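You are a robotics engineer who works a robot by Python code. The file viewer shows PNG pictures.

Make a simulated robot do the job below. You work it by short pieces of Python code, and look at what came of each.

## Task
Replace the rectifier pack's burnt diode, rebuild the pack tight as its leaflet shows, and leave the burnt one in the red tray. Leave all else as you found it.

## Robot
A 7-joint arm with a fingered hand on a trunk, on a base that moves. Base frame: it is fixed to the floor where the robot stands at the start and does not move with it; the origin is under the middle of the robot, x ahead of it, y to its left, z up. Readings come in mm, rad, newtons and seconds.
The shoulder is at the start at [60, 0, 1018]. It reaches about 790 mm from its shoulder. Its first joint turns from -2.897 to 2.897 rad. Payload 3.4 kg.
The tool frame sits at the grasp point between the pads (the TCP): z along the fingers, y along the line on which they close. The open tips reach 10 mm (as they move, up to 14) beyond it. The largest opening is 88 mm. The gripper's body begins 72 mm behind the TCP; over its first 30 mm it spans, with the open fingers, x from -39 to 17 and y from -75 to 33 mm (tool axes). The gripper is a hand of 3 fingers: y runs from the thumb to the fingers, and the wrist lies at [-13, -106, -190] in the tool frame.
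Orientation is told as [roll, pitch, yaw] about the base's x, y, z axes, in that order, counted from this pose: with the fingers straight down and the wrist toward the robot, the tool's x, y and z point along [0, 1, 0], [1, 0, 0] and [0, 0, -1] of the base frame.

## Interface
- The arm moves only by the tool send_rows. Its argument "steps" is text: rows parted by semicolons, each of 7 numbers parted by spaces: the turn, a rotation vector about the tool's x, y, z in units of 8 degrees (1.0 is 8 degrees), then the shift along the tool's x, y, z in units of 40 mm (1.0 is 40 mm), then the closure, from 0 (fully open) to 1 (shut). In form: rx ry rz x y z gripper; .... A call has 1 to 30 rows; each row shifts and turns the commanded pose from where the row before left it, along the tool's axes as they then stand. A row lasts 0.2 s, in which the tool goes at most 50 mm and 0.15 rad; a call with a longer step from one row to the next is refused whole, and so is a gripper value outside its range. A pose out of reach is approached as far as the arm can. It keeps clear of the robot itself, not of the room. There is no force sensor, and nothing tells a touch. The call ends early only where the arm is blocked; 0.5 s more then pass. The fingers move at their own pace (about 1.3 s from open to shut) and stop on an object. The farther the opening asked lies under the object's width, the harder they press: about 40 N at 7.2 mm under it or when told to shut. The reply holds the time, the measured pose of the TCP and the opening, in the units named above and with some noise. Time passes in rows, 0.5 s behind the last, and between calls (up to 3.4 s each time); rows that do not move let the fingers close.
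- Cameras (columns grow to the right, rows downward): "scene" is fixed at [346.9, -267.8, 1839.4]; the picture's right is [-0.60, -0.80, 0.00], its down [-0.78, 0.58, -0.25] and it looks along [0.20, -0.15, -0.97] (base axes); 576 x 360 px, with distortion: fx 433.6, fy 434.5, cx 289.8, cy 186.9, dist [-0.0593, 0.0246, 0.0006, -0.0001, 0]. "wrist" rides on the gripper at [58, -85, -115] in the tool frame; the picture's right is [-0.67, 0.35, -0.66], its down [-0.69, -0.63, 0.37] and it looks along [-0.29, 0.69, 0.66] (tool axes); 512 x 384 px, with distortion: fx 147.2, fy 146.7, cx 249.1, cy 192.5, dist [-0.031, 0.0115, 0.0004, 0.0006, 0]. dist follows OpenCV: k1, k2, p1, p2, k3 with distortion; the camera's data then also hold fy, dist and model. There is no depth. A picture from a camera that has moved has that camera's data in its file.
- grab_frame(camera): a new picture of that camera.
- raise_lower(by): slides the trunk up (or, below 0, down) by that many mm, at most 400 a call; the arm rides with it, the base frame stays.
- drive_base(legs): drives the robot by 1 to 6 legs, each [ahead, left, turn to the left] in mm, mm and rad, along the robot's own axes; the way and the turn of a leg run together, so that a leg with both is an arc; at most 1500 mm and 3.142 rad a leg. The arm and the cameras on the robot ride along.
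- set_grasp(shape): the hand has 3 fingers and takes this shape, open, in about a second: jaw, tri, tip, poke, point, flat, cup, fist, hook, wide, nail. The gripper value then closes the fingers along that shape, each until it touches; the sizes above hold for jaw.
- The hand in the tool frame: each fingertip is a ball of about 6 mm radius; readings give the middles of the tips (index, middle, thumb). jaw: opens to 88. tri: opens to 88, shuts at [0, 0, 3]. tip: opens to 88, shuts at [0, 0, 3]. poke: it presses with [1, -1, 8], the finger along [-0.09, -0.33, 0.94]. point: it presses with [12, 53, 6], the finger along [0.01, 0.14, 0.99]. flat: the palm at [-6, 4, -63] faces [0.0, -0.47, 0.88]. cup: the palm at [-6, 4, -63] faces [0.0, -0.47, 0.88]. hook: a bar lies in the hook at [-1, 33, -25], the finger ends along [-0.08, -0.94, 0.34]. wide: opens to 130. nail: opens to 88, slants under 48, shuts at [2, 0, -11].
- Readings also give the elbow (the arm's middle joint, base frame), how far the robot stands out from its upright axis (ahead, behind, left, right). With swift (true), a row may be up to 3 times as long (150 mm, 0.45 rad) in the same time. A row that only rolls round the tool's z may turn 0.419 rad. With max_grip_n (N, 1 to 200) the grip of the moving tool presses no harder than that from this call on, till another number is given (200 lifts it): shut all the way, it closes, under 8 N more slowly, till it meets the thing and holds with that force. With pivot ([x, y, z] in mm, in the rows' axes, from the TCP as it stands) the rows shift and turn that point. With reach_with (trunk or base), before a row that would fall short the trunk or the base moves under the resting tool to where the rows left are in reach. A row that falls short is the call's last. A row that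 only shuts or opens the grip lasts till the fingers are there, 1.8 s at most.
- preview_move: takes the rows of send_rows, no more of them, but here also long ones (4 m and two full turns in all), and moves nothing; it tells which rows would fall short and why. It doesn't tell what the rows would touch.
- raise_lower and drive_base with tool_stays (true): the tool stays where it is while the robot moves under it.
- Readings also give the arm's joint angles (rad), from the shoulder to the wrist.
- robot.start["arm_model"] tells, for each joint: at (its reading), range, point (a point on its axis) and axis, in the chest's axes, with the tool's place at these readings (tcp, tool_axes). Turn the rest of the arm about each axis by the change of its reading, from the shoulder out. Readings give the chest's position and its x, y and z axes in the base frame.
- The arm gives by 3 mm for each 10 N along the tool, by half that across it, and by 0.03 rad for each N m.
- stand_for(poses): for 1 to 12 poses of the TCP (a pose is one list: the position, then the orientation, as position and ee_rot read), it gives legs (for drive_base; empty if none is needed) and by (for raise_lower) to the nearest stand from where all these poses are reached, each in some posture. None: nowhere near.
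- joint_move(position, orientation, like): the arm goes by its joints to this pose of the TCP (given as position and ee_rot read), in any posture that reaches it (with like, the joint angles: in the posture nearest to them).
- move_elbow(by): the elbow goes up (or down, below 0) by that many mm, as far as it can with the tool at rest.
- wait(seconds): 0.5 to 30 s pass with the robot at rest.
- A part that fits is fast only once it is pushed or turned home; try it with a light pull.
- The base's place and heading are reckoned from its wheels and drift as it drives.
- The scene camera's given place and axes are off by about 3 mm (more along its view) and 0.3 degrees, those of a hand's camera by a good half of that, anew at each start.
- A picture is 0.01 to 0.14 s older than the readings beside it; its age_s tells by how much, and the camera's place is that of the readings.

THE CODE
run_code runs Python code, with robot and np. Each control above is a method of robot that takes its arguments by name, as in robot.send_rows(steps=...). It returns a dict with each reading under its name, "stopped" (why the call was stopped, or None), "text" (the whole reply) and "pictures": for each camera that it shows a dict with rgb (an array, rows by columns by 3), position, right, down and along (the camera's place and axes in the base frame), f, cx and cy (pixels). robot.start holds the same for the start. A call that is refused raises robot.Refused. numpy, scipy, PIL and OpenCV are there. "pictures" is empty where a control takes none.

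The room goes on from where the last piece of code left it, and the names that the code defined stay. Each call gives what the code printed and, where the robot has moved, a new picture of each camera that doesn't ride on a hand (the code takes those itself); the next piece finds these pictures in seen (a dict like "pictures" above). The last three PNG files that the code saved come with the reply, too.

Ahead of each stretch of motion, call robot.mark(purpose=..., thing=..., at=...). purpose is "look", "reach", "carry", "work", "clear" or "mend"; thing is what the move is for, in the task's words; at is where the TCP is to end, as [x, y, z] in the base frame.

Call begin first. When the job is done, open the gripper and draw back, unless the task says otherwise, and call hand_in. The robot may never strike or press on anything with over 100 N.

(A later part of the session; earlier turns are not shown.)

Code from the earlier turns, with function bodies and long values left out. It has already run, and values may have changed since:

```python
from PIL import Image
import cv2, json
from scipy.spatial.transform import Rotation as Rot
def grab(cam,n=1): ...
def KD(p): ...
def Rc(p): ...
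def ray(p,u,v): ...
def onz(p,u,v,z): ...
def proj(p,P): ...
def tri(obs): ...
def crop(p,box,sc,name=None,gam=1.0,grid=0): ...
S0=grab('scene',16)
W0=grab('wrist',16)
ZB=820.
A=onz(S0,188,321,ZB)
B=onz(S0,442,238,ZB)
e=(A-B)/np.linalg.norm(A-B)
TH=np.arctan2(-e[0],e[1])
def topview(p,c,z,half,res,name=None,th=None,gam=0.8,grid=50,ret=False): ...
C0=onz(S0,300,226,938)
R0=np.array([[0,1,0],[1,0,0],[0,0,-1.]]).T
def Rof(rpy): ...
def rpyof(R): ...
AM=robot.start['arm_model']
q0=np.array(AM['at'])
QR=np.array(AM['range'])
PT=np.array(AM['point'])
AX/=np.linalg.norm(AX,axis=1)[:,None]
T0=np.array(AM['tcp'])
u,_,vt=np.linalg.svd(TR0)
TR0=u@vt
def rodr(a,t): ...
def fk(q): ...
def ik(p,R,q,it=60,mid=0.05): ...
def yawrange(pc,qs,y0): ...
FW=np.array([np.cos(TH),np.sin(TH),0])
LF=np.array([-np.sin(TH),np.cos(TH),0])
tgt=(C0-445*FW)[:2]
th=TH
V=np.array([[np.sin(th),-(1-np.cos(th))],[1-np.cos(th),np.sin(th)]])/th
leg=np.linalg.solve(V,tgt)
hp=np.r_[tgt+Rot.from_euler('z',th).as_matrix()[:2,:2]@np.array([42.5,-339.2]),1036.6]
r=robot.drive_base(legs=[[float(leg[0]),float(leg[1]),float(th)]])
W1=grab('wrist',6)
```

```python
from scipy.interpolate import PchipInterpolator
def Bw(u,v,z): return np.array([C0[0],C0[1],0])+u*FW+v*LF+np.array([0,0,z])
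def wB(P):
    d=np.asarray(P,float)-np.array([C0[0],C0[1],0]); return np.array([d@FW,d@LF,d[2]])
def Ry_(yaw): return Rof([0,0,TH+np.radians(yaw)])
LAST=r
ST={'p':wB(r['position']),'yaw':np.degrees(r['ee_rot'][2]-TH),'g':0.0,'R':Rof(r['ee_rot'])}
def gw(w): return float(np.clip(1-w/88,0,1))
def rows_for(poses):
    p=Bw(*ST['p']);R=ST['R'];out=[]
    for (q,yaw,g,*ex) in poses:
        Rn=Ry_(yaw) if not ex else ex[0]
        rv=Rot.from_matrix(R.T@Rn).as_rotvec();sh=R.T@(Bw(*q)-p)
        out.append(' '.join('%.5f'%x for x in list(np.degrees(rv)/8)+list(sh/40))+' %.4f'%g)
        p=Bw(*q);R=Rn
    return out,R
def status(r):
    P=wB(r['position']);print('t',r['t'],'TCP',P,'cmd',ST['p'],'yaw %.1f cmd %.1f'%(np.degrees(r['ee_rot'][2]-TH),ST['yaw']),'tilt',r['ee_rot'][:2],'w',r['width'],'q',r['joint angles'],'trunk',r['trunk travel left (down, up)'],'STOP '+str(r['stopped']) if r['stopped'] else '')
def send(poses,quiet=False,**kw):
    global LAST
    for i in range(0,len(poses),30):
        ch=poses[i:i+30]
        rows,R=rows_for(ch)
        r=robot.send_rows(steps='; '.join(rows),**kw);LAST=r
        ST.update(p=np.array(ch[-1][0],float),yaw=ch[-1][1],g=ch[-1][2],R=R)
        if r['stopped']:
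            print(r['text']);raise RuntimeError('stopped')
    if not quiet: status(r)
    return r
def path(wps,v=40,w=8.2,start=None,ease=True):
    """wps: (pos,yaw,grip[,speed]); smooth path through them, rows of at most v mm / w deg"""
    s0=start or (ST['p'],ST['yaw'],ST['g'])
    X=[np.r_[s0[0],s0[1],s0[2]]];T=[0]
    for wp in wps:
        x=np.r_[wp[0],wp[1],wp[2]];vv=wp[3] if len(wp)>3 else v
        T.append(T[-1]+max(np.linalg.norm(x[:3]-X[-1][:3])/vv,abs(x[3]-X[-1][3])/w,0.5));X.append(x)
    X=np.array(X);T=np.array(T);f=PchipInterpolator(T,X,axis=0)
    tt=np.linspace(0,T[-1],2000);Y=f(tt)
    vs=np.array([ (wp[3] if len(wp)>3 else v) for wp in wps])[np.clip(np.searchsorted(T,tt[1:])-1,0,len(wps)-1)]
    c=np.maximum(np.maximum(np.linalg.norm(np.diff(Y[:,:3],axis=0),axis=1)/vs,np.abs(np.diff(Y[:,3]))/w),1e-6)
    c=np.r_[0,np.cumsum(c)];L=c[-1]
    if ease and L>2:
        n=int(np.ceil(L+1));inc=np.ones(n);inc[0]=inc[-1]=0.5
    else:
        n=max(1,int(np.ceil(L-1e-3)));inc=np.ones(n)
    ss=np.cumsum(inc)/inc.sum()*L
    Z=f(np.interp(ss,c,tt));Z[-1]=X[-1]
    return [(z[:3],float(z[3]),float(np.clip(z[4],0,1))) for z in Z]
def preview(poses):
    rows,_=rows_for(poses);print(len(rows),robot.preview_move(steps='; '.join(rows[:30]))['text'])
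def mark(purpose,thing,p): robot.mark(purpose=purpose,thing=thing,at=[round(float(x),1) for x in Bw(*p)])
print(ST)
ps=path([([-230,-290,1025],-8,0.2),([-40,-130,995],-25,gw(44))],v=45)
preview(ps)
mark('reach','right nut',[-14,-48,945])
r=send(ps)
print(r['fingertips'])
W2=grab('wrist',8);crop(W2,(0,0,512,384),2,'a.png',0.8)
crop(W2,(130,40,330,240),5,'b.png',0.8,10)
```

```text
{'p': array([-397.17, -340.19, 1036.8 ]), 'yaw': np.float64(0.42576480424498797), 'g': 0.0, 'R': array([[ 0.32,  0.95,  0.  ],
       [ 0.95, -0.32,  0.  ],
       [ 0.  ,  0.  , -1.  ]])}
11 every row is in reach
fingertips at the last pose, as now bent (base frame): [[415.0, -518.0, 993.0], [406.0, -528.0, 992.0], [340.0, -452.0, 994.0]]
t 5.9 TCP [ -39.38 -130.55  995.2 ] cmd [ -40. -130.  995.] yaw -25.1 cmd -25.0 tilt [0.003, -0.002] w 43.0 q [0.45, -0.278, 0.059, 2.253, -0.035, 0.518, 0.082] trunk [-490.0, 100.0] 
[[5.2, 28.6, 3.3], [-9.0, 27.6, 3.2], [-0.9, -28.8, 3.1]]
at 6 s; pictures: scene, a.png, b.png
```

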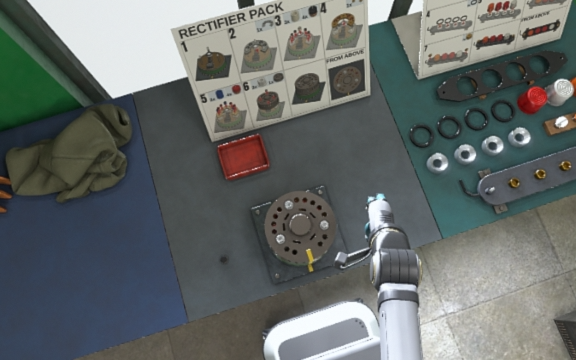

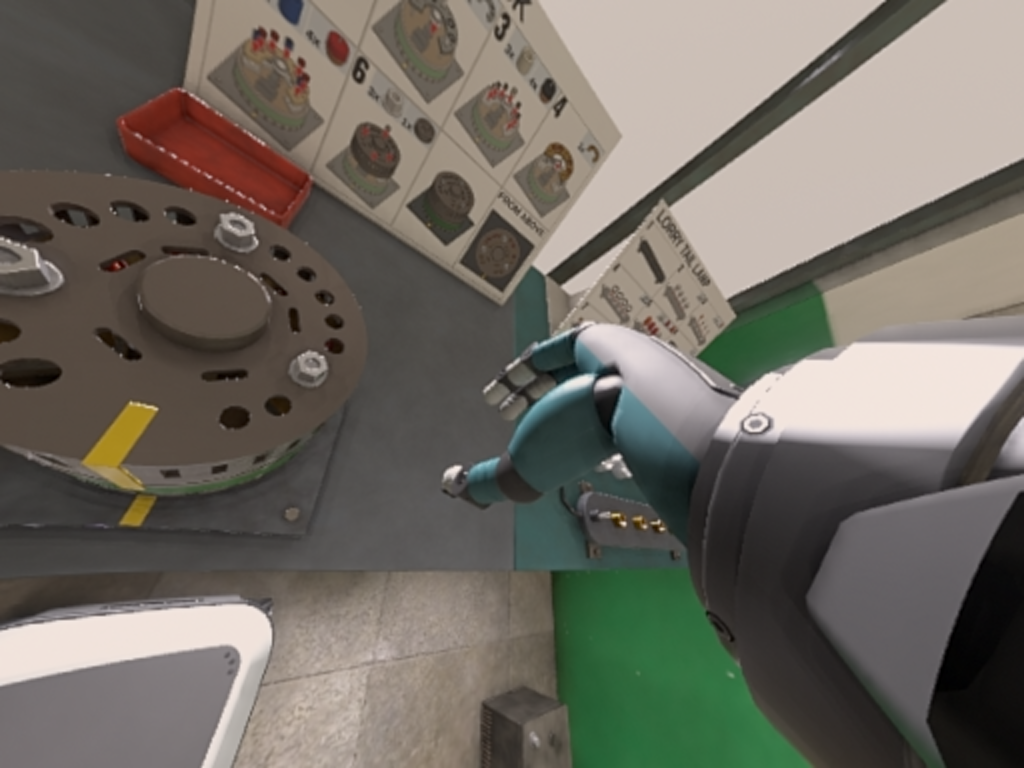

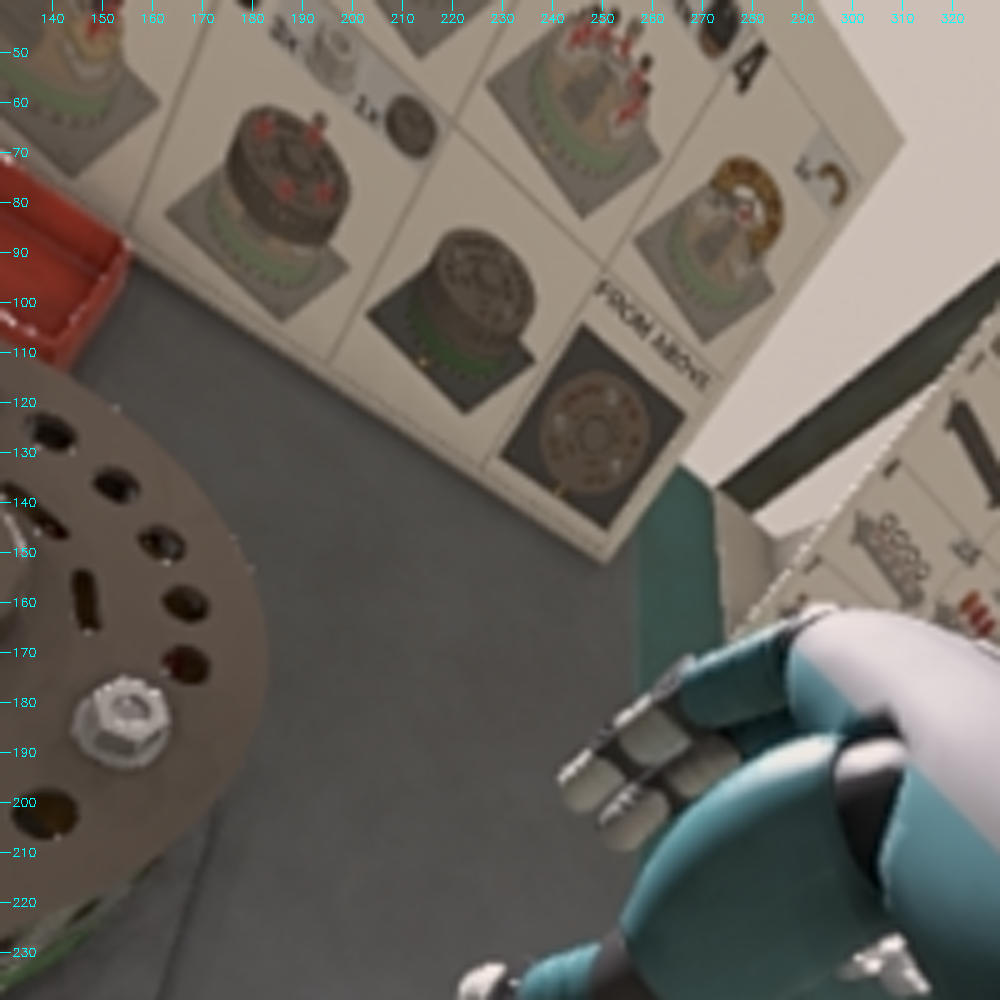

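```python
topview(W2,C0,938,90,0.2,'a.png',grid=10)
crop(W2,(0,80,200,280),6,'b.png',0.7,10)
crop(W1,(110,0,230,115),9,'c.png',0.7,10)
print(wB(W2['position']),wB(W1['position']))
```

```text
[ -92.94  -41.58 1111.  ] [-483.86 -282.7  1151.9 ]
at 6 s; pictures: a.png, b.png, c.png
```

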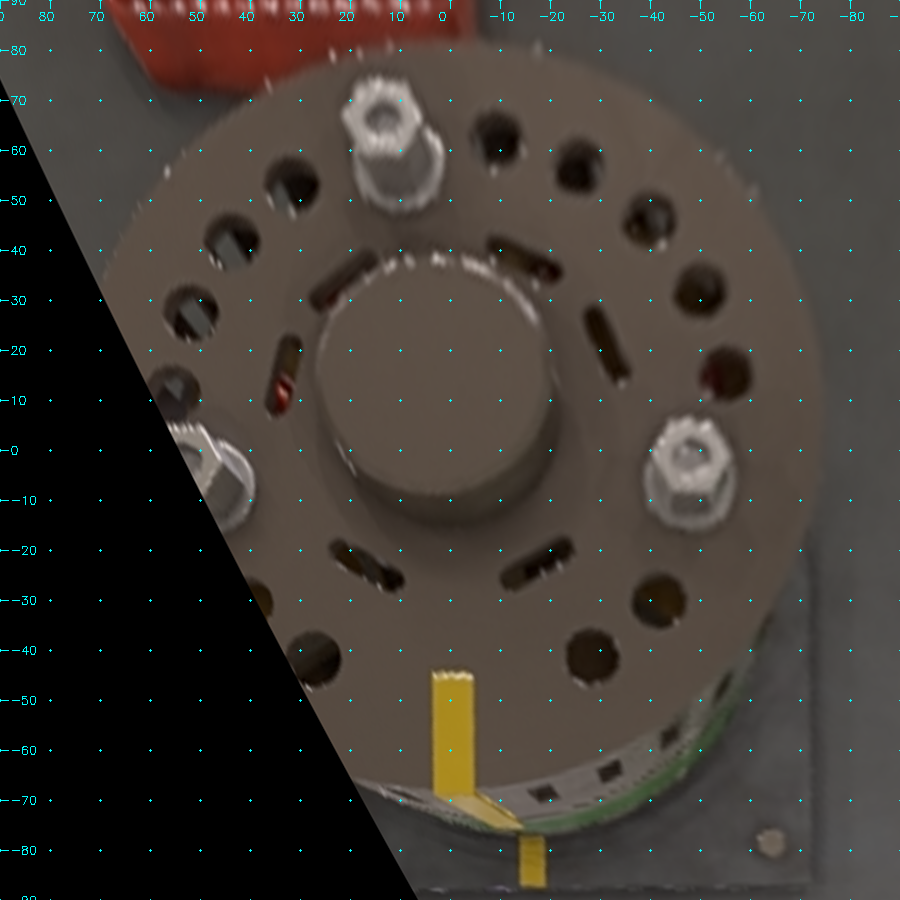

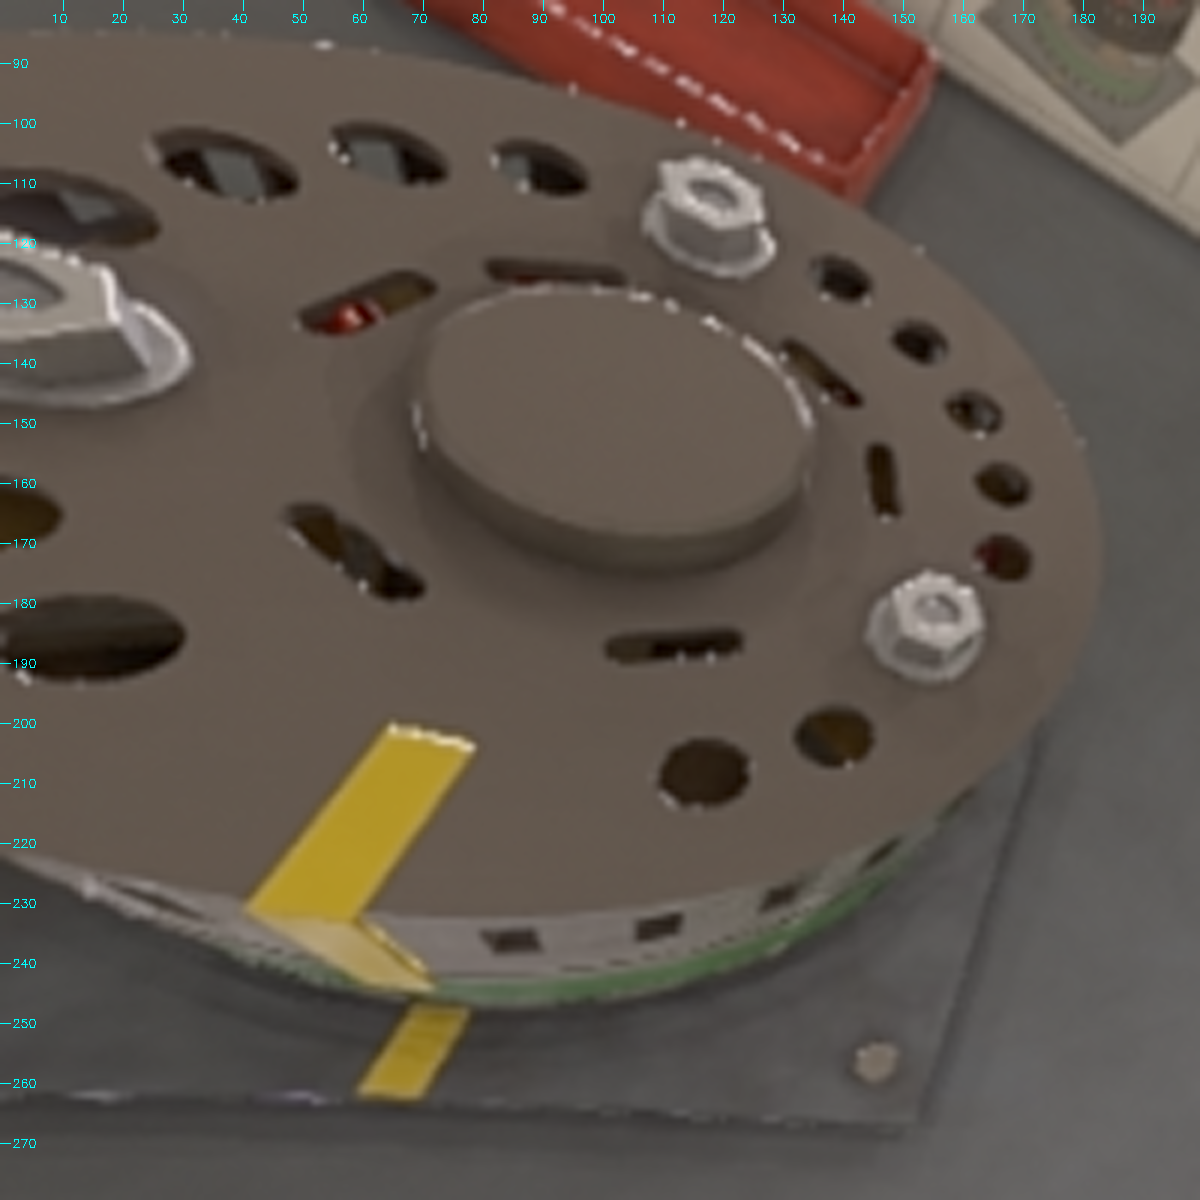

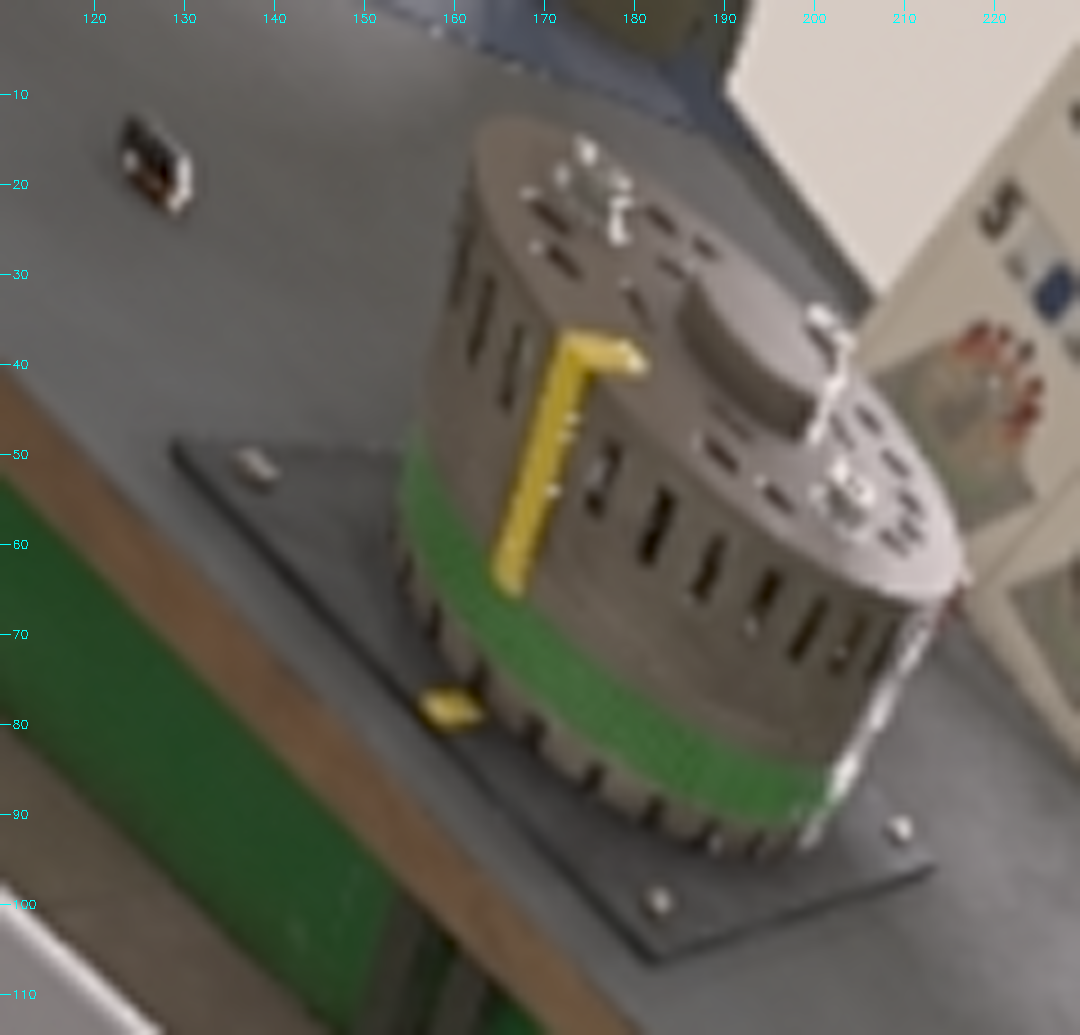

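```python
mark('reach','right nut',[-6,-48,947])
r=robot.set_grasp(shape='tip');ST['g']=0.0
print(r['fingertips'],r['width'])
a=topview(W2,Bw(-6,-48,0),949,15,0.05,grid=5);b=topview(W2,Bw(56,9,0),949,15,0.05,grid=5)
Image.fromarray(np.hstack([a,b])).save('c.png')
ps=path([([-6,-48,972],-100,gw(26))],v=40)
preview(ps)
r=send(ps);print(r['fingertips'])
W3=grab('wrist',8);crop(W3,(0,0,512,384),2,'a.png',0.8)
crop(W3,(150,130,310,290),6,'b.png',0.8,10)
```

```text
[[0.5, 46.2, 3.2], [-8.5, -4.1, -36.3], [-0.2, -50.3, 1.1]] 82.0
11 every row is in reach
fingertips at the last pose, as now bent (base frame): [[413.0, -461.0, 969.0], [430.0, -414.0, 1012.0], [460.0, -377.0, 971.0]]
t 10.2 TCP [ -4.83 -50.32 971.4 ] cmd [ -6. -48. 972.] yaw -99.8 cmd -100.0 tilt [0.002, -0.004] w 22.0 q [0.532, 0.305, 0.784, 1.784, -0.796, 1.51, 2.217] trunk [-490.0, 100.0] 
[[1.9, 5.1, -1.4], [-7.5, -3.0, -41.3], [1.1, -6.7, -0.2]]
at 10 s; pictures: scene, c.png, a.png, b.png
```

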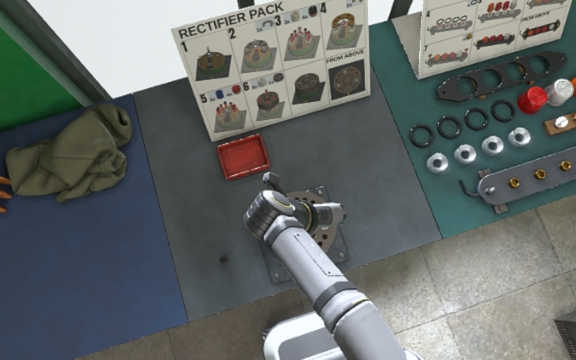

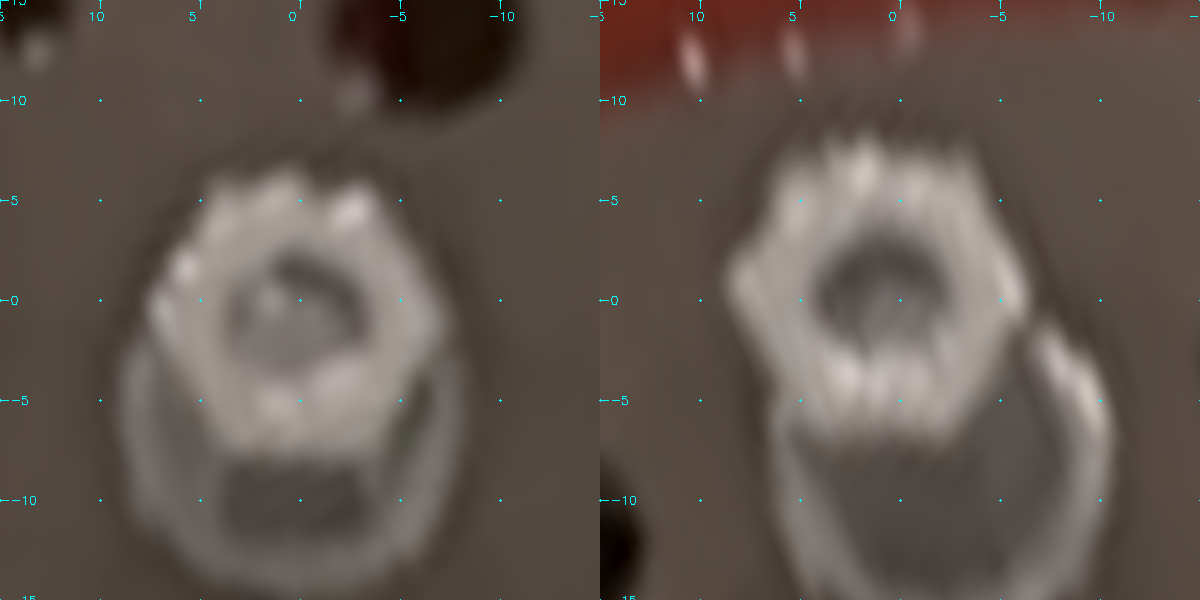

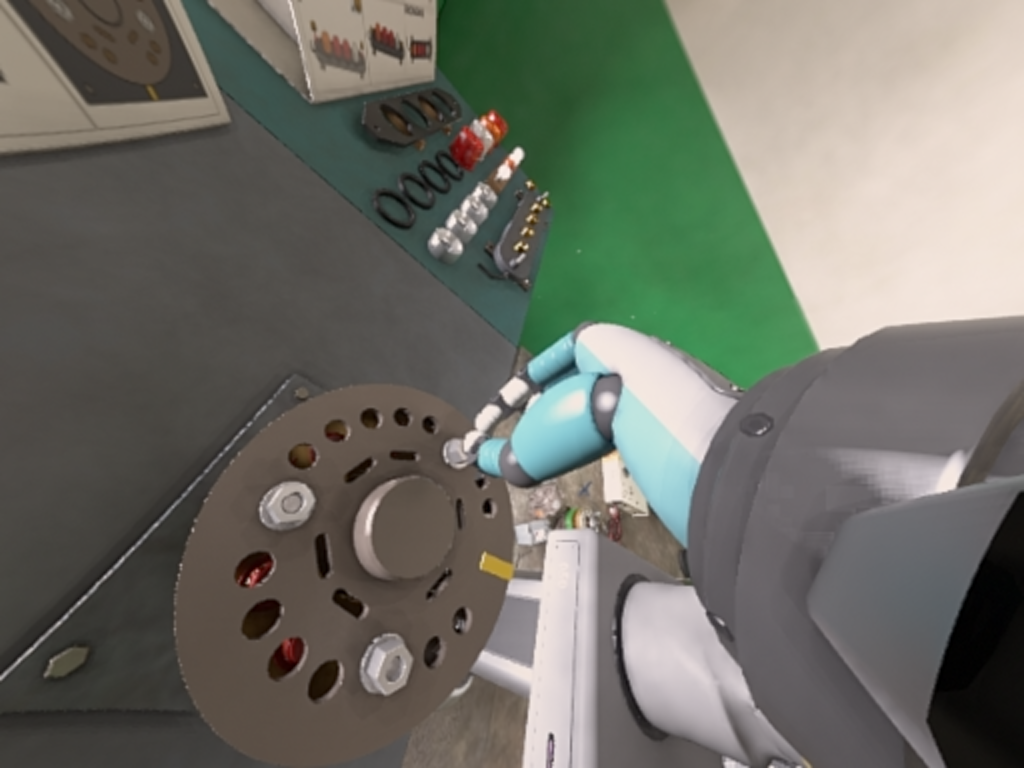

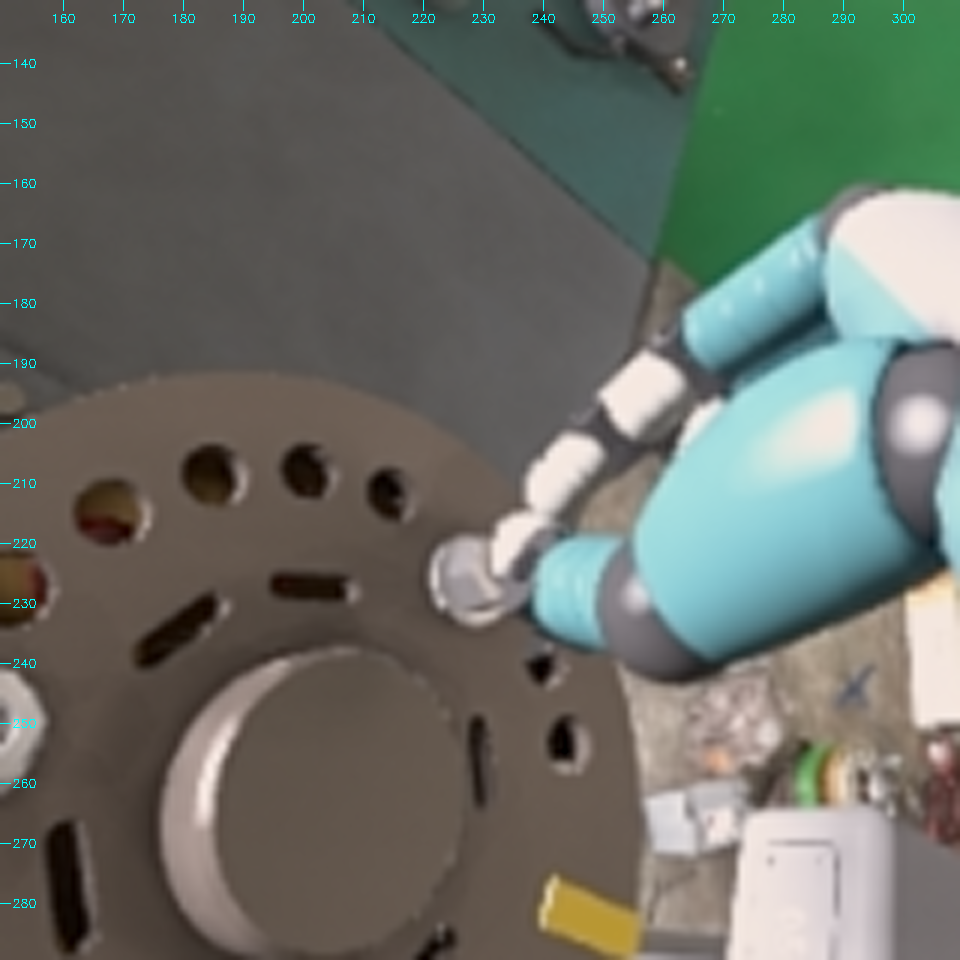

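```python
r=robot.wait(seconds=0.5);status(r);print(r['text'])
W3=grab('wrist',8)
print(wB(W3['position']))
topview(W3,C0,938,90,0.2,'a.png',grid=10)
crop(W3,(200,170,290,260),10,'b.png',1.0,10)
print(robot.preview_move(steps='0 0 0 0 0 0 0.5')['text'])
```

```text
t 10.7 TCP [ -4.83 -50.32 971.4 ] cmd [ -6. -48. 972.] yaw -99.7 cmd -100.0 tilt [0.003, -0.004] w 24.3 q [0.532, 0.305, 0.784, 1.784, -0.796, 1.508, 2.215] trunk [-490.0, 100.0] 
t: 10.7
position: [435.3, -422.2, 971.4]
ee_rot: [0.003, -0.004, -2.073]
width: 24.3
shape: tip
fingertips: [[0.2, 19.4, 3.0], [-7.9, -2.9, -39.7], [-0.8, -19.2, 3.1]]
joint angles: [0.532, 0.305, 0.784, 1.784, -0.796, 1.508, 2.215]
elbow: [177.8, -314.5, 1258.4]
trunk travel left (down, up): [-490.0, 100.0]
robot x, y, heading: [34.2, -229.6, -0.324]
stands out: [533.0, 256.0, 271.0, 266.0]
chest position: [36.7, -234.1, 1017.0]
chest axes: [[0.9475, -0.3196, 0.0003], [0.3196, 0.9475, -0.0005], [-0.0001, 0.0006, 1.0]]
[  64.79   26.71 1087.5 ]
every row is in reach
fingertips at the last pose, as now bent (base frame): [[426.0, -438.0, 969.0], [430.0, -414.0, 1012.0], [445.0, -403.0, 969.0]]
at 11 s; pictures: scene, a.png, b.png
```

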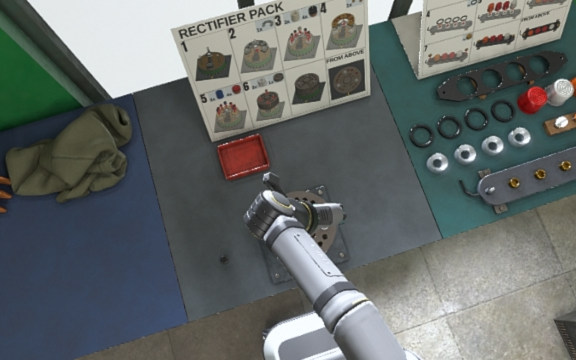

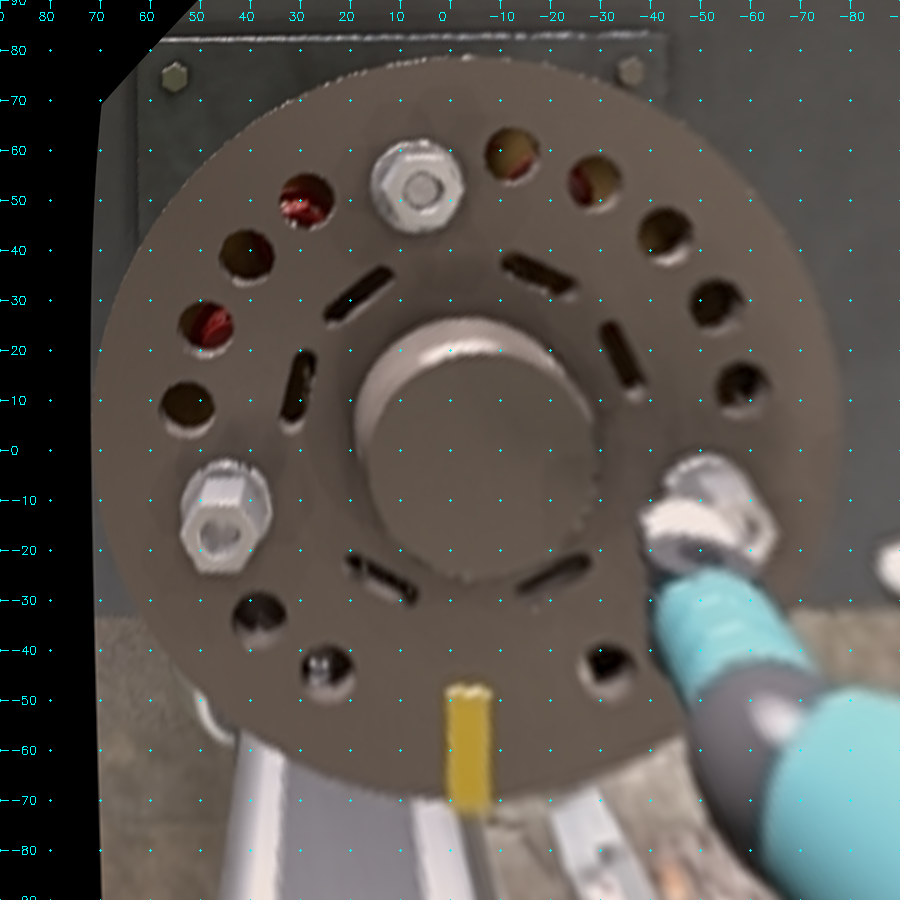

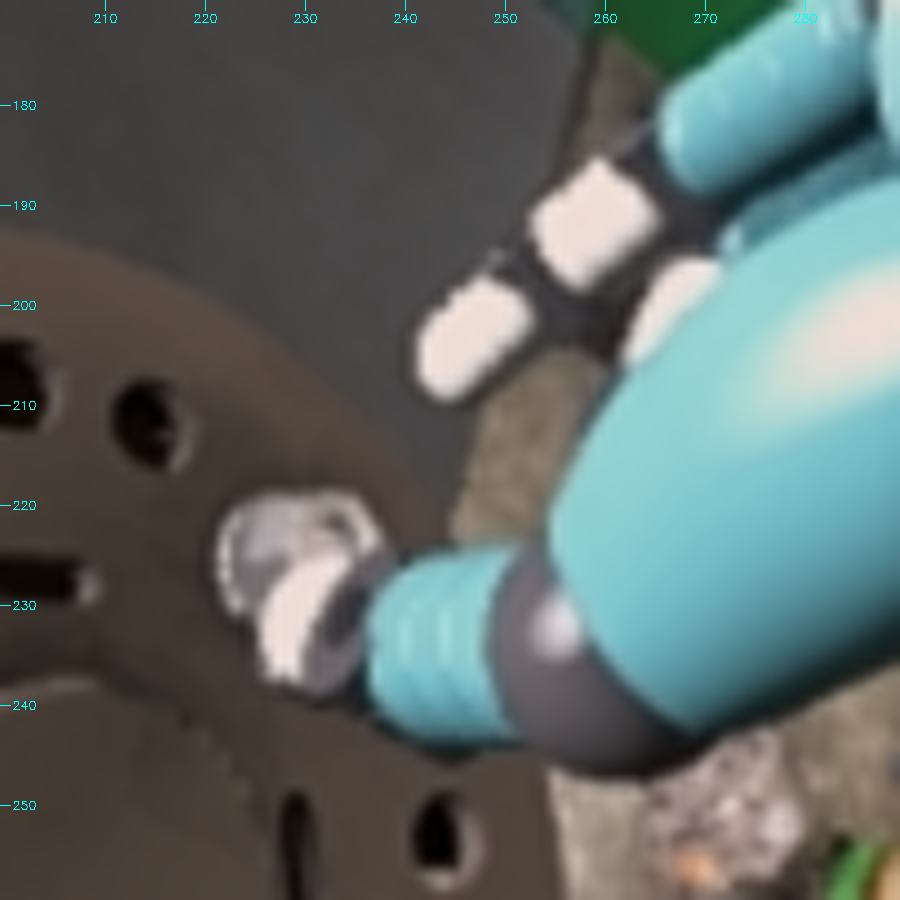

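```python
from scipy.optimize import least_squares
from scipy.ndimage import map_coordinates, gaussian_filter
# hole centres relative to cover centre (u,v), from the W3 top view
HOLES=np.array([[9.0,52.5],[25,48.8],[39,40.5],[50,28.7],[59,-12.4],[53.6,-29],[43.2,-43],[29.2,-53.2],[12.8,-58.3],[-33.3,-45],[-44,-31.3],[-44.5,24.3],[-33.6,38.3]])-np.array([3.5,-3.3])
def samp(p,P):
    uv=proj(p,P);im=p['rgb']
    return np.stack([map_coordinates(im[...,c],[uv[...,1],uv[...,0]],order=3,mode='nearest') for c in range(3)],-1),uv
def BwA(U,V,Z):
    U,V,Z=np.broadcast_arrays(U,V,Z);return np.array([C0[0],C0[1],0])+U[...,None]*FW+V[...,None]*LF+Z[...,None]*np.array([0,0,1.])
def find_hole(p,c,z,r0=5.3):
    c=np.array(c,float)
    for it in range(3):
        an=np.linspace(0,2*np.pi,40,endpoint=False);rr=np.arange(r0-2.6,r0+3.01,0.1)
        U=c[0]+np.cos(an)[:,None]*rr;Vv=c[1]+np.sin(an)[:,None]*rr
        col,uv=samp(p,BwA(U,Vv,z))
        if uv[...,0].min()<1 or uv[...,1].min()<1 or uv[...,0].max()>p['rgb'].shape[1]-2 or uv[...,1].max()>p['rgb'].shape[0]-2: return None
        bg=np.median(col[:,-6:].reshape(-1,3),0)
        if not(bg[0]>bg[1]>bg[2] and bg[0]<170 and bg[0]>50): return None
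        pts=[]
        for k in range(len(an)):
            if np.linalg.norm(col[k,-3]-bg)>14: continue
            d=np.linalg.norm(col[k]-col[k,-3],axis=1)
            idx=np.where(d>14)[0]
            if len(idx)==0: continue
            j=idx[-1];lo=max(0,j-14);m=d[lo:j+1].max()
            if m<22: continue
            jj=np.where(d>m/2)[0];jj=jj[jj<=j+4][-1]
            pts.append([U[k,jj],Vv[k,jj]])
        if len(pts)<22: return None
        pts=np.array(pts)
        f=least_squares(lambda x:np.linalg.norm(pts-x[:2],axis=1)-x[2],[*c,r0],loss='soft_l1',f_scale=0.2)
        c=f.x[:2]
    if abs(f.x[2]-r0)>0.7 or np.median(np.abs(f.fun))>0.35: return None
    return c,f.x[2],np.std(f.fun),proj(p,Bw(c[0],c[1],z))
def holes(p,cen,z,pr=True):
    o={}
    for i,h in enumerate(HOLES):
        x=find_hole(p,h+cen,z)
        if x: o[i]=x
    if pr and o: print(len(o),'offset',np.mean([x[0]-HOLES[i] for i,x in o.items()],0),'r',np.mean([x[1] for x in o.values()]))
    return o
h2=holes(W2,[6,-0.3],938);h3=holes(W3,[3.5,-3.3],938);h0=holes(S0,[0.5,-0.3],938)
for i in range(13):
    print(i,[ (h[i][0],round(h[i][1],2)) if i in h else None for h in(h0,h2,h3)])
    if i in h2 and i in h3:
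        X,e=tri([(W2,*h2[i][3]),(W3,*h3[i][3])]);print('   ',wB(X),e)
```

```text
10 offset [ 6.27 -0.23] r 5.477066380636045
12 offset [ 2.96 -3.42] r 5.590825108974293
4 offset [0.68 0.02] r 5.86058761523241
0 [(array([ 6.06, 55.63]), np.float64(5.73)), None, (array([ 7.97, 52.53]), np.float64(5.54))]
1 [(array([22.35, 52.23]), np.float64(5.8)), (array([27.41, 51.84]), np.float64(5.49)), (array([24.08, 48.83]), np.float64(5.59))]
    [ 24.83  48.95 941.93] [array([1.75, 0.6 ]), array([-0.25,  1.48])]
2 [(array([36.67, 43.79]), np.float64(6.0)), (array([41.68, 43.65]), np.float64(5.52)), (array([38.44, 40.58]), np.float64(5.49))]
    [ 38.82  40.94 941.94] [array([1.44, 0.49]), array([-0.31,  1.46])]
3 [None, (array([53.02, 31.69]), np.float64(5.53)), (array([49.63, 28.47]), np.float64(5.55))]
    [ 49.74  29.15 942.22] [array([1.2 , 0.36]), array([-0.31,  1.34])]
4 [None, (array([62.13, -9.35]), np.float64(5.55)), (array([ 58.77, -12.6 ]), np.float64(5.69))]
    [ 58.64 -10.77 942.38] [array([0.74, 0.07]), array([-0.17,  0.88])]
5 [None, (array([ 56.63, -25.75]), np.float64(5.43)), (array([ 53.24, -29.15]), np.float64(5.56))]
    [ 53.28 -26.78 942.45] [array([0.7 , 0.01]), array([-0.14,  0.81])]
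6 [None, (array([ 45.98, -39.95]), np.float64(5.56)), (array([ 42.78, -43.18]), np.float64(5.63))]
    [ 43.13 -40.56 942.14] [array([ 0.62, -0.03]), array([-0.11,  0.68])]
7 [None, (array([ 31.85, -50.07]), np.float64(5.45)), (array([ 28.64, -53.42]), np.float64(5.56))]
    [ 29.39 -50.49 942.09] [array([ 0.65, -0.06]), array([-0.1 ,  0.66])]
8 [None, (array([ 15.19, -55.32]), np.float64(5.4)), (array([ 11.95, -58.62]), np.float64(5.65))]
    [ 13.15 -55.61 941.98] [array([ 0.66, -0.07]), array([-0.08,  0.61])]
9 [None, (array([-30.26, -41.86]), np.float64(5.43)), None]
10 [(array([-47.37, -27.86]), np.float64(5.91)), (array([-41.37, -28.4 ]), np.float64(5.41)), (array([-44.45, -31.65]), np.float64(5.72))]
    [-42.1  -29.44 941.64] [array([ 1.23, -0.11]), array([0.03, 0.76])]
11 [None, None, (array([-44.85,  24.48]), np.float64(5.6))]
12 [None, None, (array([-34.04,  38.2 ]), np.float64(5.52))]
at 11 s; pictures: none, as the robot has not moved
```

```python
MT=np.zeros(6)  # wrist mount correction in camera axes: shift mm, turn mrad
SC=np.zeros(6)
def corr(p,m,extra=None):
    R=Rc(p);q=dict(p)
    pos=np.array(p['position'],float)+R@m[:3];Rn=R@Rot.from_rotvec(m[3:]/1000).as_matrix()
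    if extra is not None:
        pos=pos+extra[:3];Rn=Rot.from_rotvec(extra[3:]/1000).as_matrix()@Rn
    q.update(position=pos,right=Rn[:,0],down=Rn[:,1],along=Rn[:,2]);return q
VIEWS=[(W2,h2),(W3,h3)]
def BA(views,sobs,pr=True):
    n=len(views)
    def res(x):
        m=x[:6];sc=x[6:12];z=x[12];H=x[13:39].reshape(13,2);ex=x[39:].reshape(n,6)
        o=[m[:3]/1.2,m[3:]/2.0,sc[:3]/4,sc[3:]/4,(H-H.mean(0)-HOLES+HOLES.mean(0)).ravel()/2,(ex[:,:3]/0.3).ravel(),(ex[:,3:]/0.8).ravel()]
        P=BwA(H[:,0],H[:,1],z)
        for (p,h),e in zip(views,ex):
            k=list(h);o.append(((proj(corr(p,m,e),P[k])-np.array([h[i][3] for i in k]))/0.25).ravel())
        k=list(sobs);o.append(((proj(corr(S0,sc),P[k])-np.array([sobs[i][3] for i in k]))/0.15).ravel())
        return np.concatenate(o)
    x0=np.r_[MT,SC,939,(HOLES+[4,-2]).ravel(),np.zeros(6*n)]
    f=least_squares(res,x0,loss='soft_l1',f_scale=2);cov=np.linalg.inv(f.jac.T@f.jac);sd=np.sqrt(np.diag(cov))
    x=f.x;H=x[13:39].reshape(13,2)
    if pr:
        print('mount',x[:6],'+-',sd[:6]);print('scene',x[6:12]);print('z',x[12],sd[12],'centre',(H-HOLES).mean(0),sd[13:15],'rms',np.std(f.fun));print(x[39:].reshape(n,6))
    return x
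x=BA(VIEWS,h0)
MT=x[:6];SC=x[6:12];ZC=x[12]
c2=corr(W2,MT);c3=corr(W3,MT)
ims=[]
for c in ([-8,-49],[54,7],[-8,46]):
    ims.append(np.vstack([topview(p,Bw(*c,0),ZC+11,12,0.06,grid=5) for p in(c2,c3)]))
Image.fromarray(np.hstack(ims)).save('a.png')
# fingertips drawn into the picture
a=crop(W3,(200,170,290,260),10)
Rt=Rof(LAST['ee_rot']);Pt=np.array(LAST['position'])
for ft in (LAST['fingertips'][0],LAST['fingertips'][2]):
    for cam,col in((W3,(255,0,0)),(c3,(0,255,0))):
        X=Pt+Rt@np.array(ft);uv=proj(cam,X);rad=6*147/np.linalg.norm(X-cam['position'])
        cv2.circle(a,(int((uv[0]-200+.5)*10),int((uv[1]-170+.5)*10)),int(rad*10),col,1)
Image.fromarray(a).save('b.png')
```

```text
mount [-0.11  2.09 -1.76 -1.12  0.2   0.43] +- [1.   0.88 1.09 1.91 1.73 1.75]
scene [-0.17 -1.08  3.97  0.92 -0.41 -3.86]
z 939.1874011836646 1.73946061708753 centre [ 2.89 -0.31] [0.54 0.94] rms 0.3608898737137272
[[-0.1  -0.04  0.08  0.    0.05 -0.05]
 [ 0.09  0.04 -0.06  0.03 -0.02 -0.12]]
at 11 s; pictures: a.png, b.png
```

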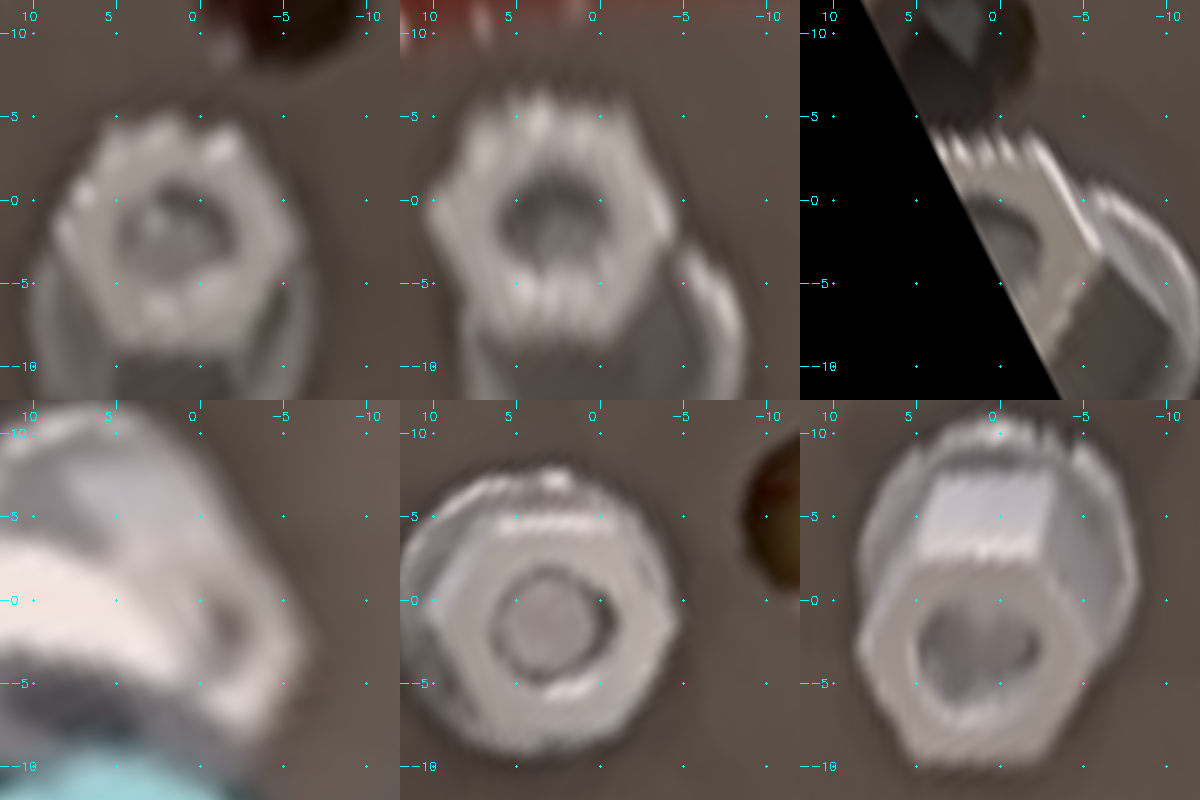

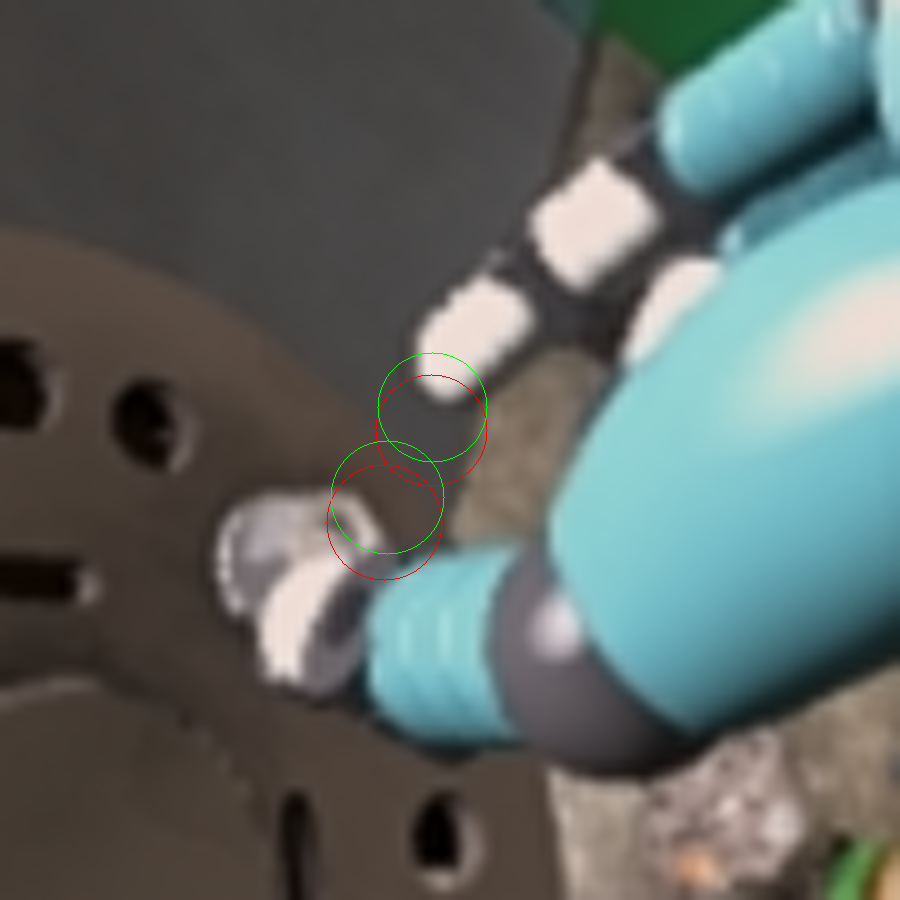

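```python
LAST=r
def showtips(W,rd,box=(215,185,275,250),sc=15,gam=0.6):
    a=crop(W,box,sc,gam=gam)
    Rt=Rof(rd['ee_rot']);Pt=np.array(rd['position'])
    for ft in (rd['fingertips'][0],rd['fingertips'][2]):
        for cam,col in((W,(255,0,0)),(corr(W,MT),(0,255,0))):
            X=Pt+Rt@np.array(ft);uv=proj(cam,X);rad=6*147/np.linalg.norm(X-cam['position'])
            cv2.circle(a,(int((uv[0]-box[0]+.5)*sc),int((uv[1]-box[1]+.5)*sc)),int(rad*sc),col,1)
    return a
Image.fromarray(showtips(W3,LAST)).save('b.png')
Rt=Rof(LAST['ee_rot']);print('cam in tool',Rt.T@(W3['position']-np.array(LAST['position'])),Rt.T@(c3['position']-np.array(LAST['position'])))
```

```text
cam in tool [  56.04  -87.16 -116.28] [  55.19  -89.74 -116.61]
at 11 s; pictures: b.png
```

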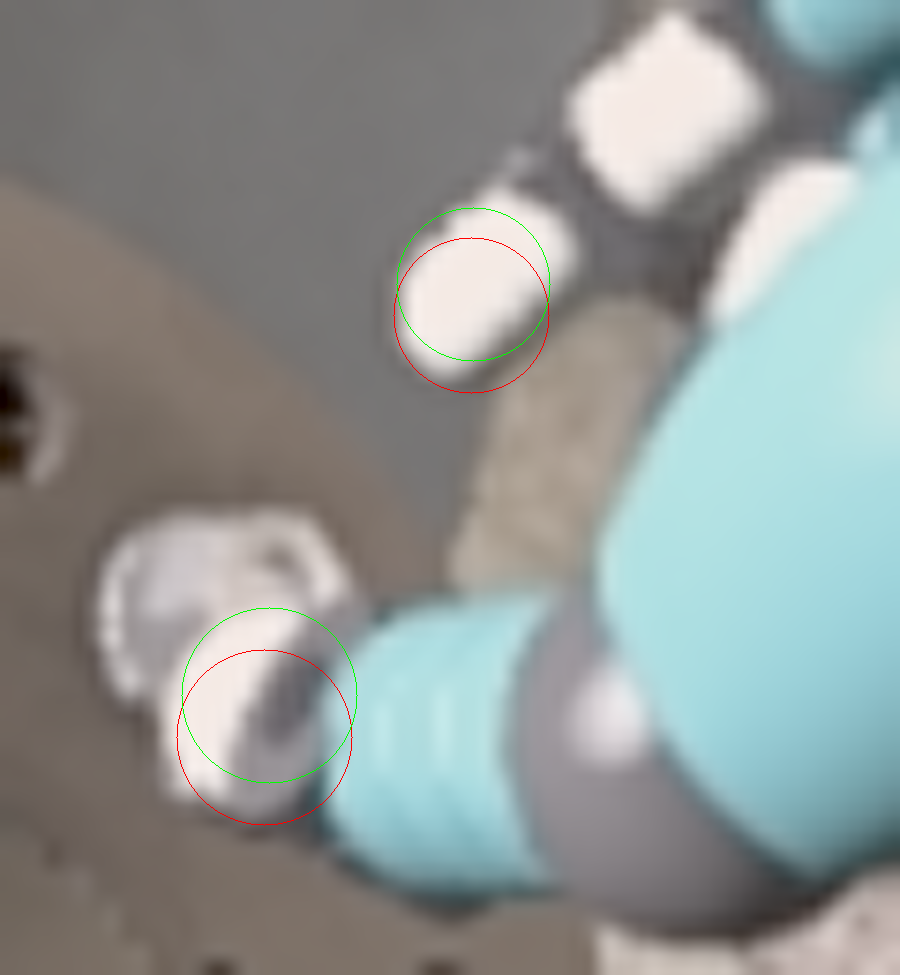

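```python
Rs=Rof(robot.start['ee_rot']);RCT=Rs.T@Rc(W0);print(RCT.T)
for W,pos,rpy in((W0,robot.start['position'],robot.start['ee_rot']),(W1,[-30.3,-567.7,1036.8],[0.001,-0.001,-0.326]),(W2,Bw(-39.38,-130.55,995.2),[0.003,-0.002,TH+np.radians(-25.1)]),(W3,LAST['position'],LAST['ee_rot'])):
    Rt=Rc(W)@RCT.T
    print(wB(W['position']-Rt@np.array([58,-85,-115.])),wB(pos),np.round(rpyof(Rt)*1000,1),np.array(rpy)*1000)
for i in range(6):
    g=robot.grab_frame(camera='wrist');p=g['pictures']['wrist'];print(p['position'],p['along']*1000,p['age_s'])
print(g['text'],g['taken'])
def fkw(r):
    P,R,_,_=fk(np.array(r['joint angles']));A=np.array(r['chest axes']).T
    return wB(np.array(r['chest position'])+A@P),rpyof(A@R)
print(fkw(LAST),fkw(robot.start),wB(robot.start['position']))
```

```text
[[-0.67  0.35 -0.66]
 [-0.68 -0.63  0.36]
 [-0.29  0.69  0.66]]
[-402.46  -98.84 1037.51] [-403.16 -100.45 1036.6 ] [ 1. -2.  1.] [ 1. -2.  1.]
[-398.14 -339.78 1036.97] [-397.17 -340.19 1036.8 ] [   1.5   -1.8 -324.6] [   1.   -1. -326.]
[ -39.87 -129.88  996.11] [ -39.38 -130.55  995.2 ] [   1.8   -2.5 -767.5] [   3.     -2.   -771.51]
[ -6.04 -48.13 972.63] [ -4.83 -50.32 971.4 ] [    5.6    -5.3 -2071.8] [    3.    -4. -2073.]
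[ 526.3 -372.2 1087.5] [-583.4 -475.6 -658.3] 0.024
[ 526.3 -372.2 1087.5] [-583.4 -475.6 -658.3] 0.024
[ 526.3 -372.2 1087.5] [-583.4 -475.6 -658.3] 0.024
[ 526.3 -372.2 1087.5] [-583.4 -475.6 -658.3] 0.024
[ 526.3 -372.2 1087.5] [-583.4 -475.6 -658.3] 0.024
[ 526.3 -372.2 1087.5] [-583.4 -475.6 -658.3] 0.024
taken 
(array([ -3.66, -49.75, 971.85]), array([ 0.  , -0.  , -2.07])) (array([-401.93,  -99.47, 1037.4 ]), array([-0.,  0., -0.])) [-403.16 -100.45 1036.6 ]
at 11 s; pictures: none, as the robot has not moved
```

```python
CT=np.array([58,-85,-115.4])
def tool_of(W):
    Rt=Rc(W)@RCT.T;return np.array(W['position'])-Rt@CT,Rt
def showtips(W,rd,box=(215,185,275,250),sc=15,gam=0.6):
    a=crop(W,box,sc,gam=gam);Pt,Rt=tool_of(W)
    for ft in (rd['fingertips'][0],rd['fingertips'][2]):
        for cam,col in((W,(255,0,0)),(corr(W,MT),(0,255,0))):
            X=Pt+Rt@np.array(ft);uv=proj(cam,X);rad=6*147/np.linalg.norm(X-cam['position'])
            cv2.circle(a,(int((uv[0]-box[0]+.5)*sc),int((uv[1]-box[1]+.5)*sc)),int(rad*sc),col,1)
    return a
Image.fromarray(showtips(W3,LAST)).save('b.png')
Image.fromarray(showtips(W2,{'fingertips':[[5.2, 28.6, 3.3], [-9.0, 27.6, 3.2], [-0.9, -28.8, 3.1]]},(210,180,280,260),12)).save('a.png')
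a=robot.grab_frame(camera='wrist')['pictures']['wrist']['rgb'].astype(float);b=robot.grab_frame(camera='wrist')['pictures']['wrist']['rgb'].astype(float);print(np.std(a-b))
```

```text
2.513102366879968
at 11 s; pictures: b.png, a.png
```

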